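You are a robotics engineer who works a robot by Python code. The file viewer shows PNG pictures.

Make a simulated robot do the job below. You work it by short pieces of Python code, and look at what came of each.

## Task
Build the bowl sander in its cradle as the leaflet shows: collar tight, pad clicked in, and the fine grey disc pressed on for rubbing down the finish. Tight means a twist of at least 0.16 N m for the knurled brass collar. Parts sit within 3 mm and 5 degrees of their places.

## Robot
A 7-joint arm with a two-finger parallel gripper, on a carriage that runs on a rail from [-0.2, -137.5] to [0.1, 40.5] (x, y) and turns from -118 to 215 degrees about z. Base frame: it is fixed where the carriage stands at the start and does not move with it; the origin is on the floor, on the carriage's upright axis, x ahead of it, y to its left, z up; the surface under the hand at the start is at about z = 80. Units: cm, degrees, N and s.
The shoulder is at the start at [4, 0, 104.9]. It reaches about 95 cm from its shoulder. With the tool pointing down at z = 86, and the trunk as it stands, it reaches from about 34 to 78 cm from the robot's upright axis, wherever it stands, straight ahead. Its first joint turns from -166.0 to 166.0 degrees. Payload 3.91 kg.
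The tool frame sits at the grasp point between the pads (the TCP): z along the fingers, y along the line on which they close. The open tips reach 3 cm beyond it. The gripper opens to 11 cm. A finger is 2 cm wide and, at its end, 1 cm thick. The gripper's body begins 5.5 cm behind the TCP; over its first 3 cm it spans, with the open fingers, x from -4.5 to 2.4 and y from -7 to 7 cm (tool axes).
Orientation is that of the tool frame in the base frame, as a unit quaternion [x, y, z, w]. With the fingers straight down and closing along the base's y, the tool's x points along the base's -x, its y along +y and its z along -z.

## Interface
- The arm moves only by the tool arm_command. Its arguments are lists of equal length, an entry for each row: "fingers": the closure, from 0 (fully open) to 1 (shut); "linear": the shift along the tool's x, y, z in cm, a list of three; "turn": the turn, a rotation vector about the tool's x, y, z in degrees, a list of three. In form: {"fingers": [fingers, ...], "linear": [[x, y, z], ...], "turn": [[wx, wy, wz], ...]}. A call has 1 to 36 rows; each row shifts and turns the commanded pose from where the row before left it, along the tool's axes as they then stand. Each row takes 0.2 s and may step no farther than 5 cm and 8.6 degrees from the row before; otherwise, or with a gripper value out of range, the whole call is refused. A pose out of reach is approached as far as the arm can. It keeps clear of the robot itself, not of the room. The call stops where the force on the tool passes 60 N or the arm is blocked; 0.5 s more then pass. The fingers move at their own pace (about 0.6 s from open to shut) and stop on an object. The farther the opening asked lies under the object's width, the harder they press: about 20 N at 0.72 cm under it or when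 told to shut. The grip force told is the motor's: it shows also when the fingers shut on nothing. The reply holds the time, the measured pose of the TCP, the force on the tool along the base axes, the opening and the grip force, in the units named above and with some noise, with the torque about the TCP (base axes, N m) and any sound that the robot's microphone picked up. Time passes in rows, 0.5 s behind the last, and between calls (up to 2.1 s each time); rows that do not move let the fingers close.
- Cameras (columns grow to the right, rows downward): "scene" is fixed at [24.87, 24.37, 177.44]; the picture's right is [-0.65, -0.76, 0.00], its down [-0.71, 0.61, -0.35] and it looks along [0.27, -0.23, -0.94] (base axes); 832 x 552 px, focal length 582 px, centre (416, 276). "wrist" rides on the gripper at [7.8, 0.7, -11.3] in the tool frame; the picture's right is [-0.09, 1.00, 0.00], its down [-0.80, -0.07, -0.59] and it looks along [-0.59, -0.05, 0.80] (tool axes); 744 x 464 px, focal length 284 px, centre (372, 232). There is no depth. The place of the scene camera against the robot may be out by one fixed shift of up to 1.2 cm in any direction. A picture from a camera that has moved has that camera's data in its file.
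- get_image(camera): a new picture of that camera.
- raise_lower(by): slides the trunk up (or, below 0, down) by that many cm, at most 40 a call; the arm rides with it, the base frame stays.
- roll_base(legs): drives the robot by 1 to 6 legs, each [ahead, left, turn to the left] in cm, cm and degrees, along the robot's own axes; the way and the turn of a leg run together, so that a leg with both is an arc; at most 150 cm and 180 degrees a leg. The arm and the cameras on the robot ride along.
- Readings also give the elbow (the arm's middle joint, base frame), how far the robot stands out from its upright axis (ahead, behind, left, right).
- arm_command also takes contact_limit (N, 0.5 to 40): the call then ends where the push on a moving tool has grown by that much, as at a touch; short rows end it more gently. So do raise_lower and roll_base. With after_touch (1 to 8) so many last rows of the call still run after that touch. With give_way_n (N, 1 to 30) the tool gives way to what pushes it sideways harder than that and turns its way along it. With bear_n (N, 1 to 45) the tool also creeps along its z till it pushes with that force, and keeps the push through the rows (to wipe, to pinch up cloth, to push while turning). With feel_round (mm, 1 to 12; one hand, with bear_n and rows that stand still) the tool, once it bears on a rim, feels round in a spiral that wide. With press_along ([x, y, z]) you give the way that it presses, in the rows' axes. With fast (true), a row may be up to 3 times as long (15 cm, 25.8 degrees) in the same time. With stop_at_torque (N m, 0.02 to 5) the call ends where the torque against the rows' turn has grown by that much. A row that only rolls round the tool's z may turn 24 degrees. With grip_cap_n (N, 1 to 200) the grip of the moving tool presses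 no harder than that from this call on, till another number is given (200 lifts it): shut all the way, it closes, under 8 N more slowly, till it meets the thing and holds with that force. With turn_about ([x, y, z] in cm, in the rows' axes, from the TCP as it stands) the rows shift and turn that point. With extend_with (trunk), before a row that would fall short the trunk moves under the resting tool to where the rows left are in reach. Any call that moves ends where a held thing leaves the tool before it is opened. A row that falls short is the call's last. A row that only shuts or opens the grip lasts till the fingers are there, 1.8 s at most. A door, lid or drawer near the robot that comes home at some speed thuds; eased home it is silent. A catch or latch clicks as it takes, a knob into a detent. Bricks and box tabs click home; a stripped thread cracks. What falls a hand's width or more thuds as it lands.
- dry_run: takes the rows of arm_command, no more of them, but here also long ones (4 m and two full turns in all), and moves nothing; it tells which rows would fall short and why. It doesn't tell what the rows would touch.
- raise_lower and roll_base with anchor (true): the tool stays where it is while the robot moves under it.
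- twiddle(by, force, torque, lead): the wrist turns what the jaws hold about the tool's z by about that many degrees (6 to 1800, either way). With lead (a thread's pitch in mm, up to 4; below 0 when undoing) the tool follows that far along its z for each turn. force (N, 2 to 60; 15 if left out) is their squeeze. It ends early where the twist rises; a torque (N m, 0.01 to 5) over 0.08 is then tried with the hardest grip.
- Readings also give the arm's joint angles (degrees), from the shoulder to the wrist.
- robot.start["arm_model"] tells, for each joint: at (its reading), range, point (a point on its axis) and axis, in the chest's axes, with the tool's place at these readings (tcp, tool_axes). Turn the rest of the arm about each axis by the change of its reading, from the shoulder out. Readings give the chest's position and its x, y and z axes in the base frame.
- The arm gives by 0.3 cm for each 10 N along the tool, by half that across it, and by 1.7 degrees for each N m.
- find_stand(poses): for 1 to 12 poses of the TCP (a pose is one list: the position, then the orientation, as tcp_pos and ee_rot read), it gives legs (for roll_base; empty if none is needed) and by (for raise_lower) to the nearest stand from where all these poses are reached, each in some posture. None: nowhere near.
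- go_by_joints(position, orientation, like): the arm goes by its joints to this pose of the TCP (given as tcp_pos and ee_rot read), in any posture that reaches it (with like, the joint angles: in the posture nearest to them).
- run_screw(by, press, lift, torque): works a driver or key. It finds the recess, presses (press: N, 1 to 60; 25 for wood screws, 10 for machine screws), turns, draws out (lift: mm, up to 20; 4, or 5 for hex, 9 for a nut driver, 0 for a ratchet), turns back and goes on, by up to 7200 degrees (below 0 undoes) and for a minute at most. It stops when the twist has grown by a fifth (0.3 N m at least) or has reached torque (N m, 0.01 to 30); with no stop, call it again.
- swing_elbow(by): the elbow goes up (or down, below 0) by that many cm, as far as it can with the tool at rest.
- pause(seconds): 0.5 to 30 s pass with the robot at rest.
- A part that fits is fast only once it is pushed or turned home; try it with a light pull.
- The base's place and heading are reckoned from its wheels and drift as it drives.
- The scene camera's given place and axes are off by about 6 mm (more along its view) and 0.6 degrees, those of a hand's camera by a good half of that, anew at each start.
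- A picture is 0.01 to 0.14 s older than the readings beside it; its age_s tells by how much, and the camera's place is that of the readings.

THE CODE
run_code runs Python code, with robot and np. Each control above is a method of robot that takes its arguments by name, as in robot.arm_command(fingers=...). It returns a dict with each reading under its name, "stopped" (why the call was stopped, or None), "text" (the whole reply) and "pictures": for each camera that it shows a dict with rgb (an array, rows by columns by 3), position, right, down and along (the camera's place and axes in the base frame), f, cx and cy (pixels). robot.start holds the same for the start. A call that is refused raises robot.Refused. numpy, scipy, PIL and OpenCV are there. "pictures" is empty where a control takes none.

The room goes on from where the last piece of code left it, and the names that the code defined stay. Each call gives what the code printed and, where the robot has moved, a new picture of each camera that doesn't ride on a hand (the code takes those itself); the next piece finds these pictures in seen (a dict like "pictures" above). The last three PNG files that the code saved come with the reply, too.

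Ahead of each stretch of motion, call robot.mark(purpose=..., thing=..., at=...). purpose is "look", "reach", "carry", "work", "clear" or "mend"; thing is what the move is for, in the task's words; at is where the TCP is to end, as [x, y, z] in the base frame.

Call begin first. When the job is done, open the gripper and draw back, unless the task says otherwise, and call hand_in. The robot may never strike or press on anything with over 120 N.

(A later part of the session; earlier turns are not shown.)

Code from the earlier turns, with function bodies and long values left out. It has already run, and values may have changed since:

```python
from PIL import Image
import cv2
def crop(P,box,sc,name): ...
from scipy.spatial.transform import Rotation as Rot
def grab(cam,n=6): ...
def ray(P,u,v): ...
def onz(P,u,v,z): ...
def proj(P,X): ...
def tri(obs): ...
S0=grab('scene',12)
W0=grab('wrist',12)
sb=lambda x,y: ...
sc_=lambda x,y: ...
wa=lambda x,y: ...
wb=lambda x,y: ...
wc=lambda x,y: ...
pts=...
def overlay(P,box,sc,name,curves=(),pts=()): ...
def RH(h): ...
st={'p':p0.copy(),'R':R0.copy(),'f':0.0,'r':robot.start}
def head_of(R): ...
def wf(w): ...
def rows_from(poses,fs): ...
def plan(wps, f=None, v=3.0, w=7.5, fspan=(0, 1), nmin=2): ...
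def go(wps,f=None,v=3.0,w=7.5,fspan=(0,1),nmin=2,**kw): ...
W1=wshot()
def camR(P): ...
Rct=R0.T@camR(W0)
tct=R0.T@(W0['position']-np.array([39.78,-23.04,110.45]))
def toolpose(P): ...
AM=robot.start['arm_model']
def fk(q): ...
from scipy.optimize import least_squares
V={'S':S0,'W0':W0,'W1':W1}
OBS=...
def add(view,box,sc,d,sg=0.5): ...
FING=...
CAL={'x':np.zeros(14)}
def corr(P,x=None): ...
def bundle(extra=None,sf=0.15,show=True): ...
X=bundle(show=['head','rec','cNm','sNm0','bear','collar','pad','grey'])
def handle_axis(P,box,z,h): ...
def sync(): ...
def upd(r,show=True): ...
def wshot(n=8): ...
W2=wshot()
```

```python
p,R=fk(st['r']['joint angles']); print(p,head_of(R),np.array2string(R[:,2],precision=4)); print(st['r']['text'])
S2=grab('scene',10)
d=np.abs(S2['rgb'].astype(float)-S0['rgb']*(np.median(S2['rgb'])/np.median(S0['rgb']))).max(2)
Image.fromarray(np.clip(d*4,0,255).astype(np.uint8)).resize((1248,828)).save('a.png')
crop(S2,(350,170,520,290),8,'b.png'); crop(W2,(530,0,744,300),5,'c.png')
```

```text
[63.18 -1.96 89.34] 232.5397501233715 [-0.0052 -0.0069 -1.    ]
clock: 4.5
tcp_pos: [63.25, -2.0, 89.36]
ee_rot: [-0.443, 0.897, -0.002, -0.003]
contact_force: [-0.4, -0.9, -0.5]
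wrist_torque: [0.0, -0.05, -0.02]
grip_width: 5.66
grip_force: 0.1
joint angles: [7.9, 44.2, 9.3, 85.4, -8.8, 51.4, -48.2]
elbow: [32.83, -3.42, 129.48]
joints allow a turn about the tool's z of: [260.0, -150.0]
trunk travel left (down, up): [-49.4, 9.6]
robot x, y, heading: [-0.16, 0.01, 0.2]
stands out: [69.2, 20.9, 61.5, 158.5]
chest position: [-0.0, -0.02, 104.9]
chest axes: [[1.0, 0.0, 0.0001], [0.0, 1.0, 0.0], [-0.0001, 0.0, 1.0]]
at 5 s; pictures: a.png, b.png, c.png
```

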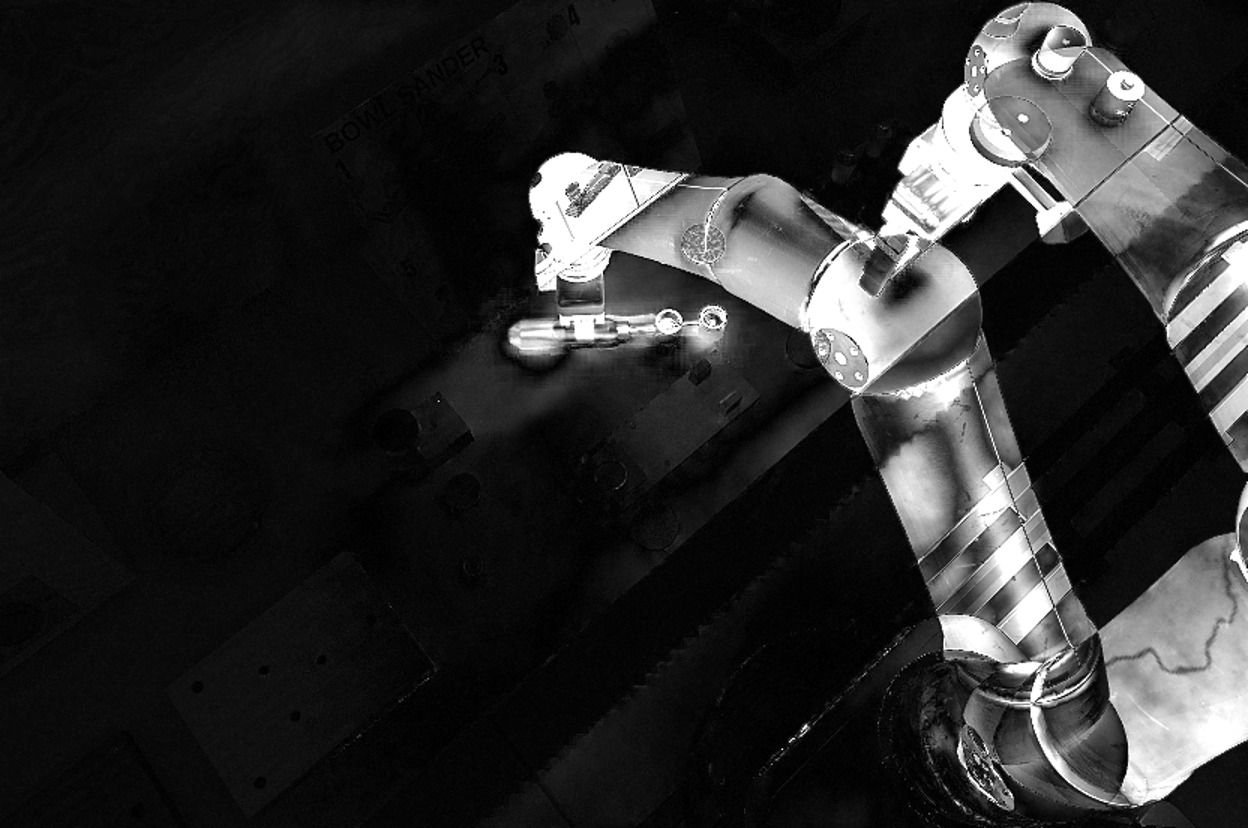

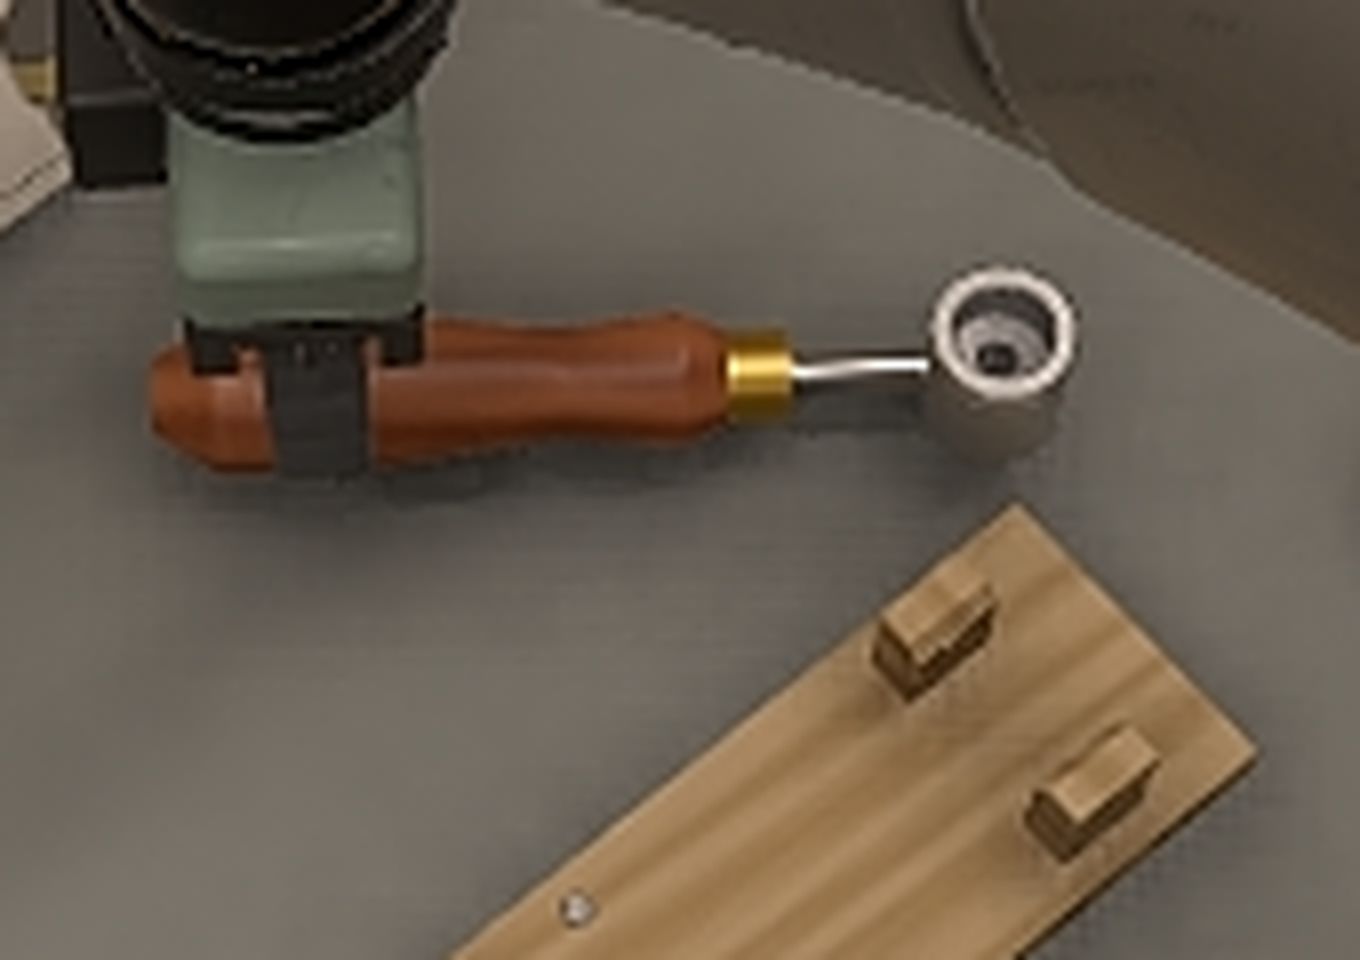

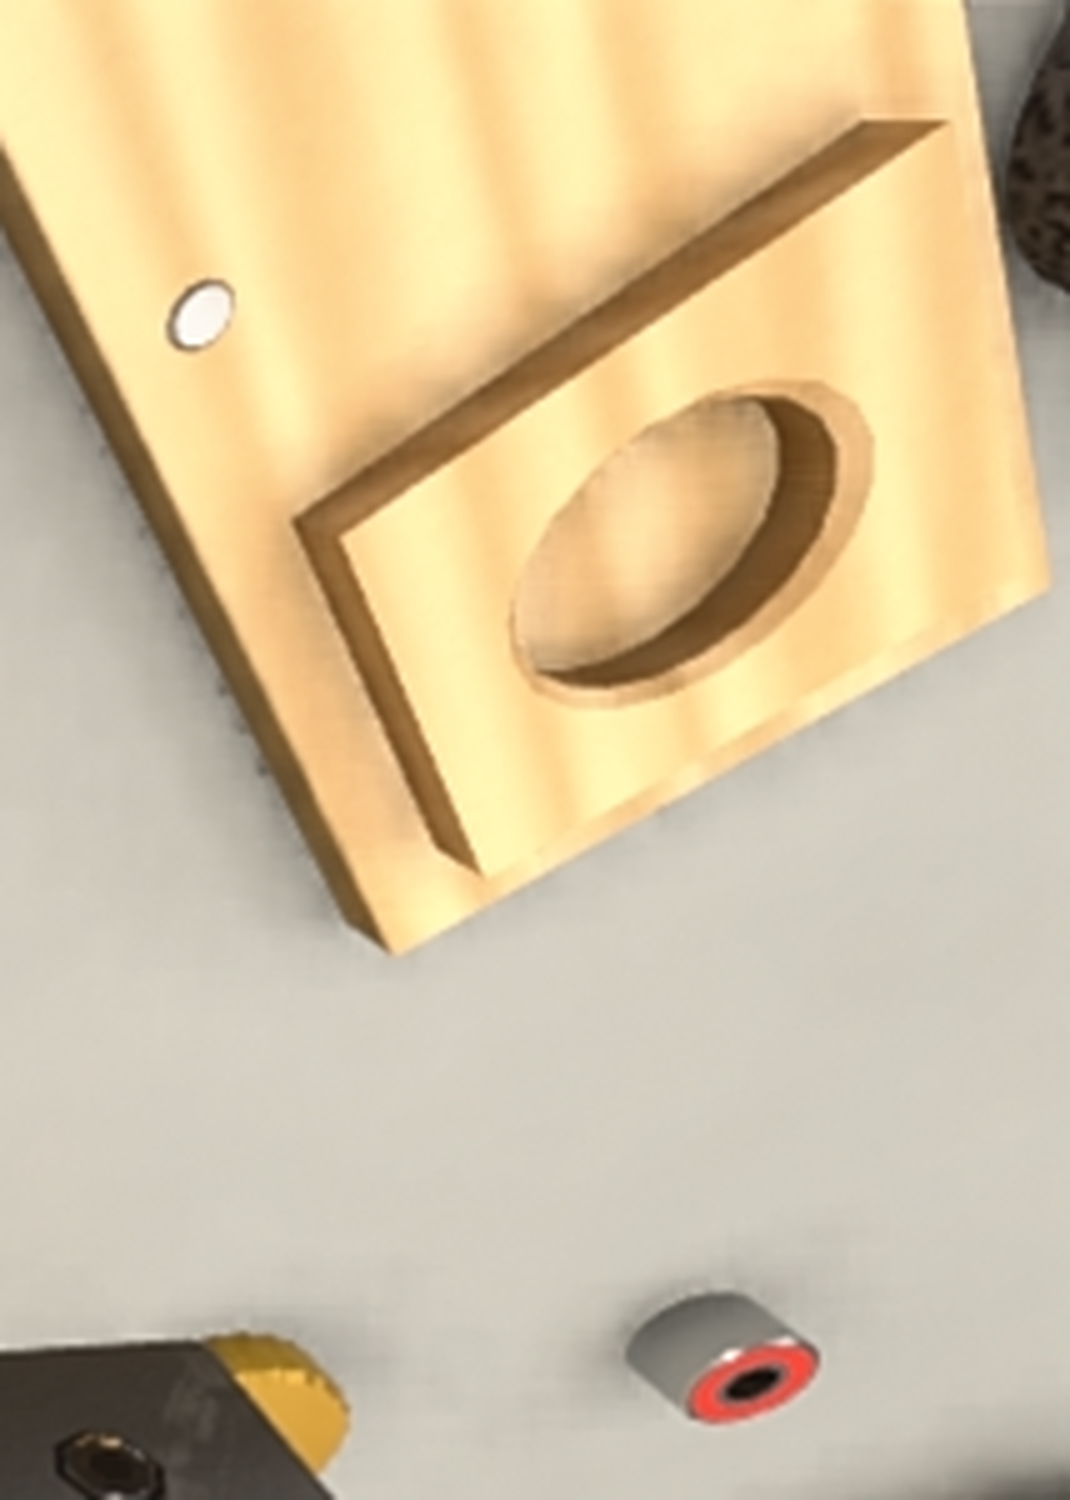

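```python
P=robot.get_image(camera='wrist')['pictures']['wrist']; print(toolpose(P)[0],toolpose(W2)[0])
add('W2',(530,0),5,dict(scrF=(202,315),cFp=(396,957),cNp=(1052,589),bNm=(951,121),bFm=(339,539),bear=(752,1382),bFp=(485,879)),0.5)
OBS.append(('S','bFp',*sb(401,908),0.6))
X=bundle()
h2=onz(corr(S2),350+1004/8,170+331/8,X['head'][2]); print(h2)
handle_axis(W2,(310,0,400,225),X['head'][2]-1.7,h2)
```

```text
[63.11 -1.94 89.53] [63.11 -1.94 89.53]
cal [ 0.02  0.09  0.65 -0.04 -0.48 -0.2   0.21 -0.03 -1.28  0.   -0.11  0.21  0.02  0.02  0.91  3.  ]
sd  [0.05 0.03 0.06 0.07 0.12 0.09 0.56 0.52 0.4  0.3  0.34 0.16 0.15 0.15 0.02 0.01]
cost 13.79483966875782 164
bFm [50.63  4.3  82.31] [0.05 0.06 0.1 ] [('S', [-0.2, 0.4]), ('W0', [-0.2, 0.4]), ('W1', [0.3, 0.3]), ('W2', [-0.0, -0.2])]
bFp [50.57 10.27 82.3 ] [0.05 0.1  0.11] [('W2', [0.0, -0.1]), ('S', [-0.2, -0.1])]
bNm [44.72  4.3  82.26] [0.05 0.05 0.08] [('S', [-0.2, -0.2]), ('W0', [-0.1, -0.1]), ('W1', [0.6, 0.3]), ('W2', [-0.1, -0.1])]
bNp [44.72 10.2  82.26] [0.08 0.1  0.16] [('S', [-0.1, -0.1]), ('W0', [0.0, -0.1])]
bear [49.5  25.14 81.71] [0.05 0.08 0.09] [('S', [0.3, 0.1]), ('W0', [-0.1, 0.1]), ('W1', [0.2, -0.2]), ('W2', [-0.1, 0.2])]
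cFm [ 51.65 -12.52  81.35] [0.07 0.06 0.09] [('S', [-0.0, -0.5]), ('W0', [-0.2, -0.4]), ('W1', [0.2, 0.1])]
cFp [51.54 11.73 81.36] [0.04 0.07 0.08] [('S', [-0.0, -0.1]), ('W0', [-0.4, -0.5]), ('W1', [0.4, -0.7]), ('W2', [-0.2, 0.2])]
cNm [ 43.82 -12.56  81.35] [0.06 0.06 0.09] [('S', [0.1, -0.0]), ('W0', [0.7, -0.0]), ('W1', [-0.3, -0.0])]
cNp [43.74 11.67 81.34] [0.05 0.06 0.08] [('S', [-0.3, -0.6]), ('W0', [0.1, 0.1]), ('W1', [0.4, 0.2]), ('W2', [0.0, -0.2])]
collar [57.18 21.01 81.58] [0.06 0.09 0.12] [('S', [0.0, 0.0]), ('W0', [-0.1, -0.1]), ('W1', [0.0, 0.2])]
green [ 63.52 -21.4   81.07] [0.2  0.09 0.31] [('S', [0.1, 0.2]), ('W0', [0.1, -0.7]), ('W1', [-0.2, 0.6])]
grey [40.11  7.15 80.93] [0.06 0.1  0.18] [('S', [0.3, 0.4]), ('W0', [-0.7, 0.2]), ('W1', [0.5, 0.2])]
head [57.2  -9.84 83.73] [0.08 0.04 0.14] [('S', [0.1, 0.1]), ('W0', [-0.0, -0.1]), ('W1', [-0.0, 0.2])]
pad [65.32 22.61 87.23] [0.11 0.13 0.16] [('S', [0.1, 0.2]), ('W0', [-0.1, 0.2])]
rec [47.6   7.29 82.29] [0.06 0.09 0.15] [('S', [0.0, 0.1]), ('W0', [-0.1, 0.1]), ('W1', [0.1, -0.0])]
red [ 44.81 -21.49  80.72] [0.13 0.09 0.33] [('S', [-0.1, -0.2]), ('W0', [0.0, -0.1])]
sFm [67.27 16.16 84.57] [0.12 0.12 0.18] [('S', [-0.0, -0.1]), ('W0', [0.0, -0.1])]
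sNm [61.44 16.18 84.32] [0.11 0.11 0.17] [('S', [-0.1, -0.2]), ('W0', [0.1, -0.2])]
sNm0 [61.48 16.1  80.66] [0.11 0.12 0.19] [('S', [-0.0, -0.1]), ('W0', [0.0, -0.1])]
sNp [61.4  22.05 84.31] [0.11 0.12 0.16] [('S', [-0.0, -0.1]), ('W0', [0.0, -0.1])]
sNp0 [61.43 22.06 80.59] [0.11 0.13 0.18] [('S', [-0.1, -0.1]), ('W0', [0.0, -0.1])]
scrF [50.66  1.31 81.42] [0.04 0.04 0.08] [('S', [-0.1, -0.0]), ('W0', [0.0, 0.1]), ('W1', [0.2, -0.0]), ('W2', [-0.1, -0.1])]
scrN [44.75  1.3  81.3 ] [0.05 0.05 0.12] [('S', [-0.0, 0.1]), ('W0', [0.1, 0.3]), ('W1', [-0.0, -0.2])]
sthole [64.37 19.13 84.45] [0.08 0.09 0.13] [('S', [-0.0, -0.1]), ('W0', [0.0, -0.1])]
[ 54.22 -14.2   83.73]
dir 52.00886789384417 offset at head 0.09667729319755049 len 6.265947792814192 19.40965105091145 neck [60.3  -6.26]
[[ 7.    8.    9.   10.   11.   12.   13.   14.   15.   16.   17.   18.   19.  ]
 [ 2.87  2.8   2.59  2.47  2.7   2.96  3.22  3.46  3.5   3.5   3.5   3.09  1.64]]
at 5 s; pictures: none, as the robot has not moved
```

```python
def campose(P):
    R=camR(P)@Rct.T; return np.array(P['position'])-R@tct,R
W0['q']=AM['at'];W1['q']=[16.2, 19.5, 3.5, 104.5, -1.2, 55.9, -37.2];W2['q']=[7.9, 44.2, 9.3, 85.4, -8.8, 51.4, -48.2]
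for P in(W0,W1,W2): P['fk']=fk(P['q'])
MODE={'m':'fk'}
def toolpose(P):
    return P['fk'] if MODE['m']=='fk' and 'fk' in P else campose(P)
X=bundle()
```

```text
cal [-0.06  0.12  0.62  0.02 -0.17 -0.06  0.23  0.13 -1.02  0.04 -0.04  0.13 -0.    0.02  0.91  3.  ]
sd  [0.04 0.03 0.06 0.07 0.11 0.09 0.55 0.52 0.38 0.29 0.34 0.15 0.14 0.15 0.02 0.01]
cost 10.659613088460038 164
bFm [50.66  4.38 82.05] [0.04 0.06 0.1 ] [('S', [-0.2, 0.4]), ('W0', [-0.1, 0.4]), ('W1', [0.2, 0.2]), ('W2', [-0.0, -0.2])]
bFp [50.6  10.39 82.02] [0.05 0.09 0.11] [('W2', [0.0, -0.1]), ('S', [-0.2, -0.1])]
bNm [44.71  4.39 82.03] [0.05 0.05 0.08] [('S', [-0.1, -0.2]), ('W0', [-0.0, -0.1]), ('W1', [0.4, 0.1]), ('W2', [-0.1, -0.1])]
bNp [44.72 10.32 82.  ] [0.08 0.1  0.16] [('S', [-0.1, -0.1]), ('W0', [0.0, -0.1])]
bear [49.58 25.36 81.38] [0.05 0.08 0.08] [('S', [0.2, 0.1]), ('W0', [-0.2, 0.1]), ('W1', [0.2, -0.2]), ('W2', [-0.1, 0.3])]
cFm [ 51.65 -12.51  81.08] [0.07 0.06 0.09] [('S', [0.0, -0.5]), ('W0', [-0.2, -0.3]), ('W1', [0.3, 0.1])]
cFp [51.59 11.84 81.08] [0.04 0.07 0.08] [('S', [0.0, -0.3]), ('W0', [-0.4, -0.4]), ('W1', [0.2, -0.7]), ('W2', [-0.1, 0.3])]
cNm [ 43.76 -12.54  81.08] [0.06 0.06 0.09] [('S', [0.1, 0.1]), ('W0', [0.7, -0.1]), ('W1', [-0.4, 0.0])]
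cNp [43.74 11.82 81.08] [0.05 0.06 0.08] [('S', [-0.3, -0.6]), ('W0', [0.1, 0.0]), ('W1', [0.3, 0.1]), ('W2', [-0.0, -0.1])]
collar [57.29 21.18 81.23] [0.06 0.09 0.12] [('S', [0.0, 0.0]), ('W0', [-0.1, -0.1]), ('W1', [0.0, 0.2])]
green [ 63.6  -21.49  80.72] [0.2  0.09 0.31] [('S', [0.1, 0.2]), ('W0', [-0.0, -0.5]), ('W1', [-0.1, 0.5])]
grey [40.08  7.28 80.72] [0.06 0.1  0.17] [('S', [0.2, 0.3]), ('W0', [-0.6, 0.2]), ('W1', [0.4, 0.2])]
head [57.25 -9.84 83.44] [0.07 0.04 0.14] [('S', [0.0, 0.1]), ('W0', [0.0, -0.0]), ('W1', [-0.1, 0.1])]
pad [65.5  22.77 86.86] [0.11 0.12 0.16] [('S', [0.1, 0.2]), ('W0', [-0.0, 0.2])]
rec [47.61  7.4  82.04] [0.06 0.09 0.15] [('S', [-0.0, 0.0]), ('W0', [0.0, 0.1]), ('W1', [0.0, -0.1])]
red [ 44.76 -21.53  80.43] [0.13 0.09 0.33] [('S', [-0.1, -0.1]), ('W0', [0.0, -0.1])]
sFm [67.44 16.28 84.19] [0.12 0.12 0.17] [('S', [-0.0, -0.1]), ('W0', [0.0, -0.1])]
sNm [61.57 16.31 83.97] [0.11 0.11 0.17] [('S', [-0.1, -0.2]), ('W0', [0.0, -0.2])]
sNm0 [61.6  16.24 80.29] [0.11 0.11 0.18] [('S', [-0.0, -0.1]), ('W0', [0.0, -0.1])]
sNp [61.54 22.21 83.95] [0.1  0.12 0.16] [('S', [-0.0, -0.1]), ('W0', [0.0, -0.0])]
sNp0 [61.56 22.23 80.21] [0.11 0.13 0.18] [('S', [-0.0, -0.1]), ('W0', [0.0, -0.1])]
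scrF [50.67  1.37 81.16] [0.04 0.04 0.08] [('S', [0.0, -0.1]), ('W0', [0.1, 0.1]), ('W1', [0.1, -0.2]), ('W2', [-0.0, -0.0])]
scrN [44.73  1.39 81.06] [0.05 0.05 0.12] [('S', [-0.1, 0.1]), ('W0', [0.2, 0.3]), ('W1', [-0.1, -0.2])]
sthole [64.53 19.27 84.08] [0.08 0.09 0.12] [('S', [-0.0, -0.0]), ('W0', [0.0, -0.0])]
at 5 s; pictures: none, as the robot has not moved
```

```python
def measured(r):
    p,R=fk(r['joint angles']); dz=r['chest position'][2]-104.9
    if abs(dz)>0.07: p=p+[0,0,dz]
    p2=np.array(r['tcp_pos']);R2=Rot.from_quat(r['ee_rot']).as_matrix()
    return .7*p+.3*p2, Rot.from_rotvec(.25*Rot.from_matrix(R2@R.T).as_rotvec()).as_matrix()@Rot.from_matrix(R).as_matrix()
def upd(r,show=True):
    st['r']=r; st['mp'],st['mR']=measured(r)
    if show:
        print('\n'.join(l for l in r['text'].split('\n') if not l.startswith(('elbow','trunk tr','robot x','stands','chest a'))))
        for n,p,R in(('meas',st['mp'],st['mR']),('cmd ',st['p'],st['R'])): print('>>',n,p,'heading %.2f'%head_of(R),'z axis',np.array2string(R[:,2],precision=4))
        print('stopped',r['stopped'])
    return r
def sync(): st['p'],st['R']=st['mp'].copy(),st['mR'].copy()
def send(rows,**kw):
    r=robot.arm_command(**rows,**kw); st['f']=rows['fingers'][-1]
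    for l,t in zip(rows['linear'],rows['turn']):
        st['p']=st['p']+st['R']@l; st['R']=st['R']@Rot.from_rotvec(t,degrees=True).as_matrix()
    upd(r)
    if r['stopped'] or 'bear_n' in kw or 'give_way_n' in kw: sync()
    return r
def go(wps,f=None,v=3.0,w=7.5,fspan=(0,1),nmin=2,**kw): return send(plan(wps,f,v,w,fspan,nmin),**kw)
def still(n,f=None): return dict(fingers=[st['f'] if f is None else f]*n,linear=[[0,0,0]]*n,turn=[[0,0,0]]*n)
def cat(*rs): return {k:sum((list(r[k]) for r in rs),[]) for k in('fingers','linear','turn')}
def wshot(n=8):
    P=grab('wrist',n); P['gw']=st['r']['grip_width']; P['fk']=(st['mp'].copy(),st['mR'].copy()); return P
# commanded pose so far
pa,Ra=campose(W1); pc=np.array([51.03,-10.89,101.96]); Rc=RH(205)
st['p']=pc+Rc@Ra.T@(np.array([63.15,-2.2,89.5])-pa); st['R']=Rc@Ra.T@RH(232.6); upd(st['r'])
h2=onz(corr(S2),350+1004/8,170+331/8,X['head'][2]); print(h2)
handle_axis(W2,(310,0,400,225),X['head'][2]-1.7,h2)
handle_axis(W1,(370,190,445,276),X['head'][2]-1.7,X['head'])
def circ(c,r,n=72):
    a=np.linspace(0,2*np.pi,n+1); return np.array(c)+r*np.c_[np.cos(a),np.sin(a),0*a]
def fitcirc(P,uv,z):
    C=corr(P);Q=np.array([onz(C,u,v,z)[:2] for u,v in uv])
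    s=least_squares(lambda c:np.linalg.norm(Q-c[:2],axis=1)-c[2],np.r_[Q.mean(0),1.5]); return s.x,np.std(s.fun)
B=lambda box,sc,l:[(box[0]+x/sc,box[1]+y/sc) for x,y in l]
print(fitcirc(W2,B((530,0),5,[(509,625),(530,685),(595,709),(700,680),(800,604),(860,515),(873,440),(830,388),(770,379),(690,399),(600,462),(535,548)]),82.04))
print(fitcirc(W2,B((530,0),5,[(540,676),(595,688),(690,665),(770,603),(820,530),(837,462),(815,414),(760,396)]),81.75))
```

```text
clock: 4.5
tcp_pos: [63.25, -2.0, 89.36]
ee_rot: [-0.443, 0.897, -0.002, -0.003]
contact_force: [-0.4, -0.9, -0.5]
wrist_torque: [0.0, -0.05, -0.02]
grip_width: 5.66
grip_force: 0.1
joint angles: [7.9, 44.2, 9.3, 85.4, -8.8, 51.4, -48.2]
joints allow a turn about the tool's z of: [260.0, -150.0]
chest position: [-0.0, -0.02, 104.9]
>> meas [63.2  -1.97 89.34] heading 232.55 z axis [-0.0048 -0.0067 -1.    ]
>> cmd  [63.21 -1.99 89.37] heading 232.63 z axis [-0.0038 -0.0025 -1.    ]
stopped None
[ 54.24 -14.22  83.44]
dir 51.856864271628766 offset at head 0.10582670382906628 len 6.2581701212254135 19.46426560573832 neck [60.34 -6.29]
[[ 7.    8.    9.   10.   11.   12.   13.   14.   15.   16.   17.   18.   19.  ]
 [ 2.89  2.82  2.62  2.48  2.72  2.98  3.23  3.47  3.52  3.52  3.52  3.17  1.74]]
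dir 52.662806968595056 offset at head -0.005582511353815406 len 4.368467505108911 20.09212378542323 neck [63.32 -1.89]
[[ 5.    6.    7.    8.    9.   10.   11.   12.   13.   14.   15.   16.   17.   18.   19.  ]
 [ 1.15  2.21  2.88  2.98  2.78  2.62  2.76  3.05  3.32  3.57  3.66  3.67  3.66  3.49  2.77]]
(array([47.65,  7.36,  1.86]), np.float64(0.0178284468699908))
(array([47.6 ,  7.48,  1.68]), np.float64(0.02100347225575499))
at 5 s; pictures: none, as the robot has not moved
```

```python
robot.mark(purpose='reach',thing='sander handle',at=[60.16,-6.53,83.65])
go([(60.5,-6.1,87.6,232.3),(60.16,-6.53,83.65,232.3)],f=wf(5.0),v=2.2)
W3=wshot(); S3=grab('scene',6); crop(W3,(0,0,744,464),2,'a.png'); crop(S3,(350,170,520,290),8,'b.png')
```

```text
clock: 6.4
tcp_pos: [60.09, -6.33, 83.47]
ee_rot: [-0.44, 0.898, -0.002, 0.001]
contact_force: [0.5, -0.5, -0.1]
wrist_torque: [-0.01, 0.01, 0.02]
grip_width: 5.07
grip_force: 0.1
joint angles: [12.4, 46.2, 8.5, 93.1, -9.4, 41.3, -51.6]
joints allow a turn about the tool's z of: [270.0, -150.0]
chest position: [0.01, -0.02, 104.9]
>> meas [60.07 -6.32 83.47] heading 232.19 z axis [ 0.002  -0.0017 -1.    ]
>> cmd  [60.16 -6.53 83.65] heading 232.30 z axis [ 0. -0. -1.]
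stopped None
at 6 s; pictures: scene, a.png, b.png
```

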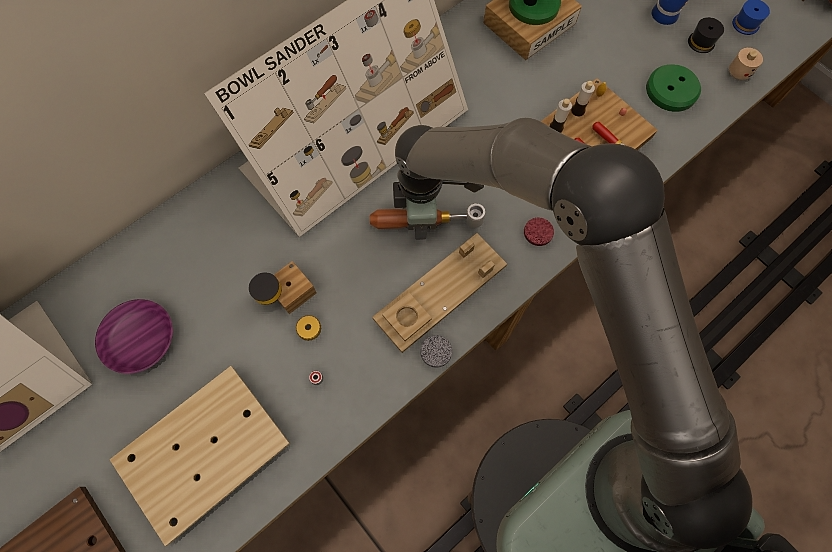

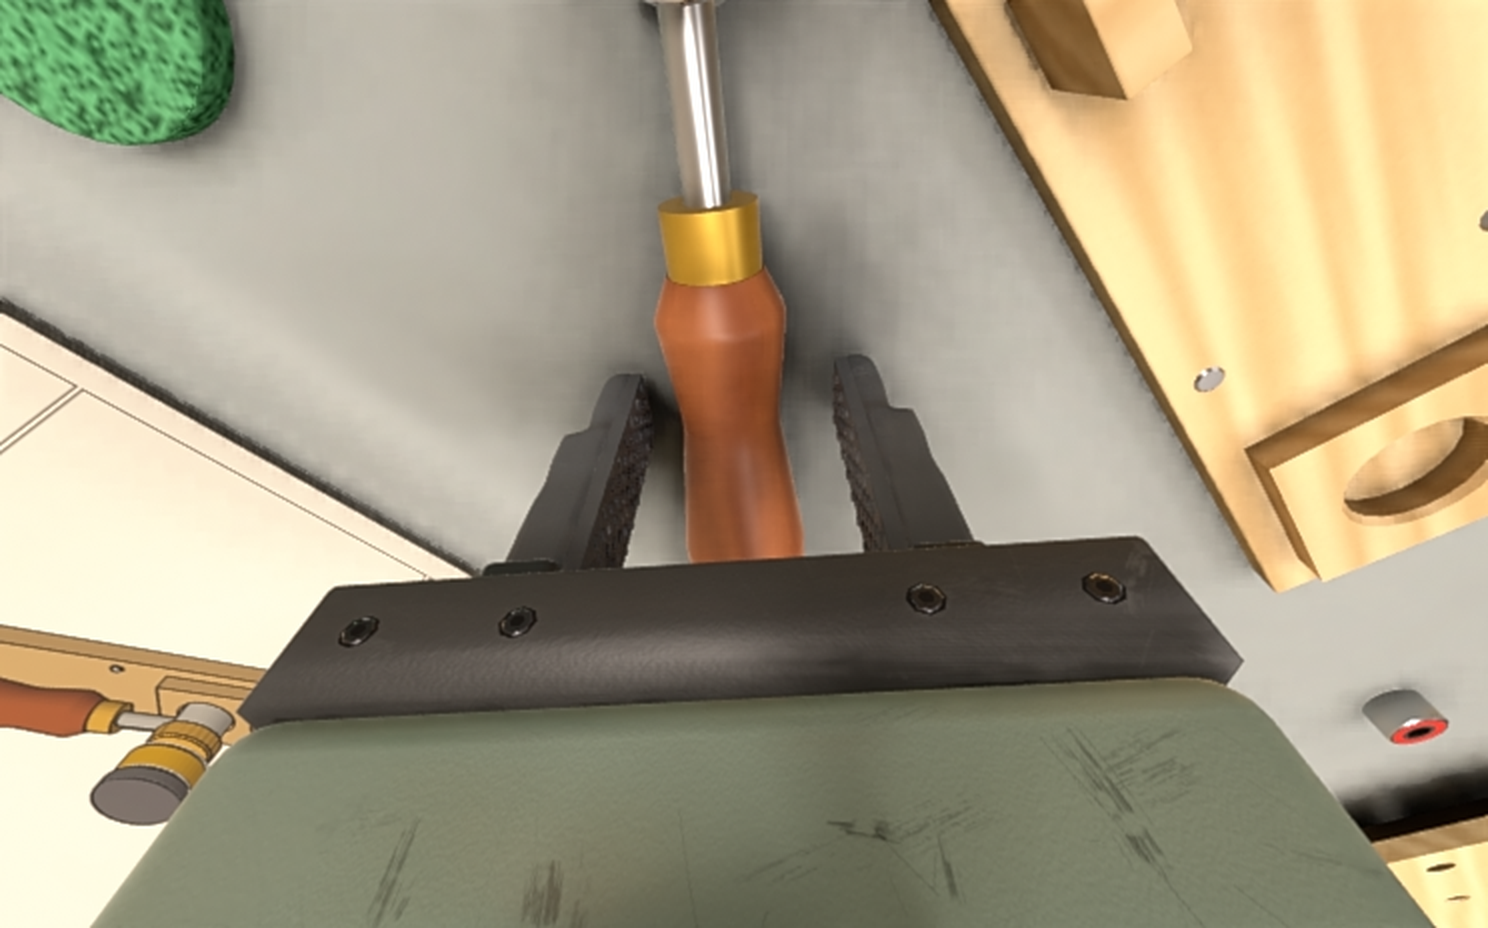

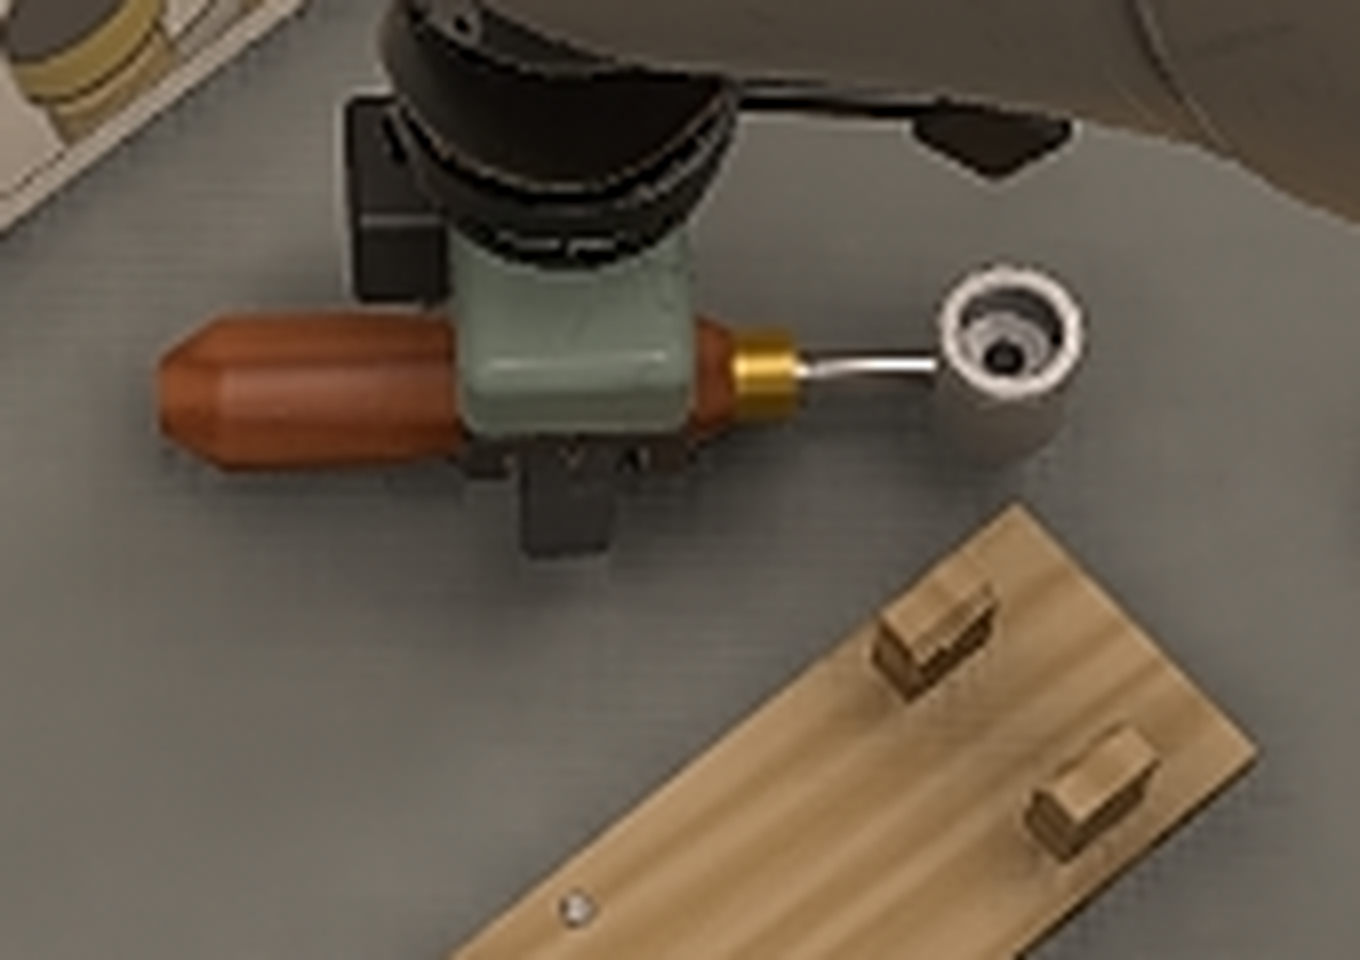

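```python
print(campose(W3)[0],head_of(campose(W3)[1]),campose(W3)[1][:,2]); P=robot.get_image(camera='wrist')['pictures']['wrist']; print(campose(P)[0],head_of(campose(P)[1]))
W3b=wshot(); S3b=grab('scene',6)
g=lambda P,b:cv2.cvtColor(P['rgb'][b[1]:b[3],b[0]:b[2]],cv2.COLOR_RGB2GRAY).astype(np.float32)
print(cv2.phaseCorrelate(g(W3,(560,150,740,300)),g(W3b,(560,150,740,300))),cv2.phaseCorrelate(g(W3,(310,60,410,180)),g(W3b,(310,60,410,180))))
h3=onz(corr(S3),350+1011/8,170+331/8,X['head'][2]); print(h3, st['mR'].T@(h3-st['mp']))
def intool(P,u,v,zt):
    C=corr(P);p,R=toolpose(P);o,d=ray(C,u,v);o=R.T@(o-p);d=R.T@d;return o+d*(zt-o[2])/d[2]
for a,b in[((659,10),(716,8)),((659,210),(758,202)),((655,320),(786,312)),((684,435),(780,425)),((688,545),(803,540))]:
    A=intool(W3,a[0]/2,a[1]/2,1.73);Bb=intool(W3,b[0]/2,b[1]/2,1.73);print((A+Bb)/2,np.linalg.norm(A-Bb))
```

```text
[59.95 -6.39 83.65] 232.20060846340994 [ 0. -0. -1.]
[59.95 -6.39 83.65] 232.20060846340994
((-0.004929108358894041, 0.0021436617453360896), 0.9993110775417752) ((-0.0019531230631741892, -0.010869435035004926), 0.9960003366470337)
[ 54.14 -14.34  83.44] [ 9.97 -0.23  0.03]
[ 8.35 -0.15  1.73] 0.9730708871113112
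[ 5.21 -0.19  1.73] 2.023694126419384
[ 2.87 -0.21  1.73] 2.9953333970713114
[-0.24 -0.26  1.73] 2.5234181284067447
[-4.32 -0.25  1.73] 3.4938176847949554
at 6 s; pictures: none, as the robot has not moved
```

```python
send(dict(fingers=[wf(3.8),1,1,1],linear=[[0,-0.2,0],[0,0,0],[0,0,0],[0,0,0]],turn=[[0,0,0]]*4))
W4=wshot(); S4=grab('scene',6); crop(W4,(0,0,744,464),2,'a.png'); crop(S4,(350,170,520,290),8,'b.png'); crop(W4,(580,150,744,390),6,'c.png')
```

```text
clock: 7.5
tcp_pos: [60.36, -6.34, 83.56]
ee_rot: [-0.44, 0.898, -0.001, 0.0]
contact_force: [-0.5, 0.9, 1.5]
mean force: [-0.71, 0.65, 0.57]
wrist_torque: [0.04, 0.03, -0.04]
grip_width: 2.71
grip_force: 19.6
joint angles: [12.5, 46.3, 8.6, 92.7, -9.4, 41.6, -51.8]
joints allow a turn about the tool's z of: [270.0, -150.0]
chest position: [0.01, -0.02, 104.9]
>> meas [60.27 -6.36 83.56] heading 232.28 z axis [ 0.0015 -0.0009 -1.    ]
>> cmd  [60.32 -6.65 83.65] heading 232.30 z axis [ 0. -0. -1.]
stopped None
at 8 s; pictures: scene, a.png, b.png, c.png
```

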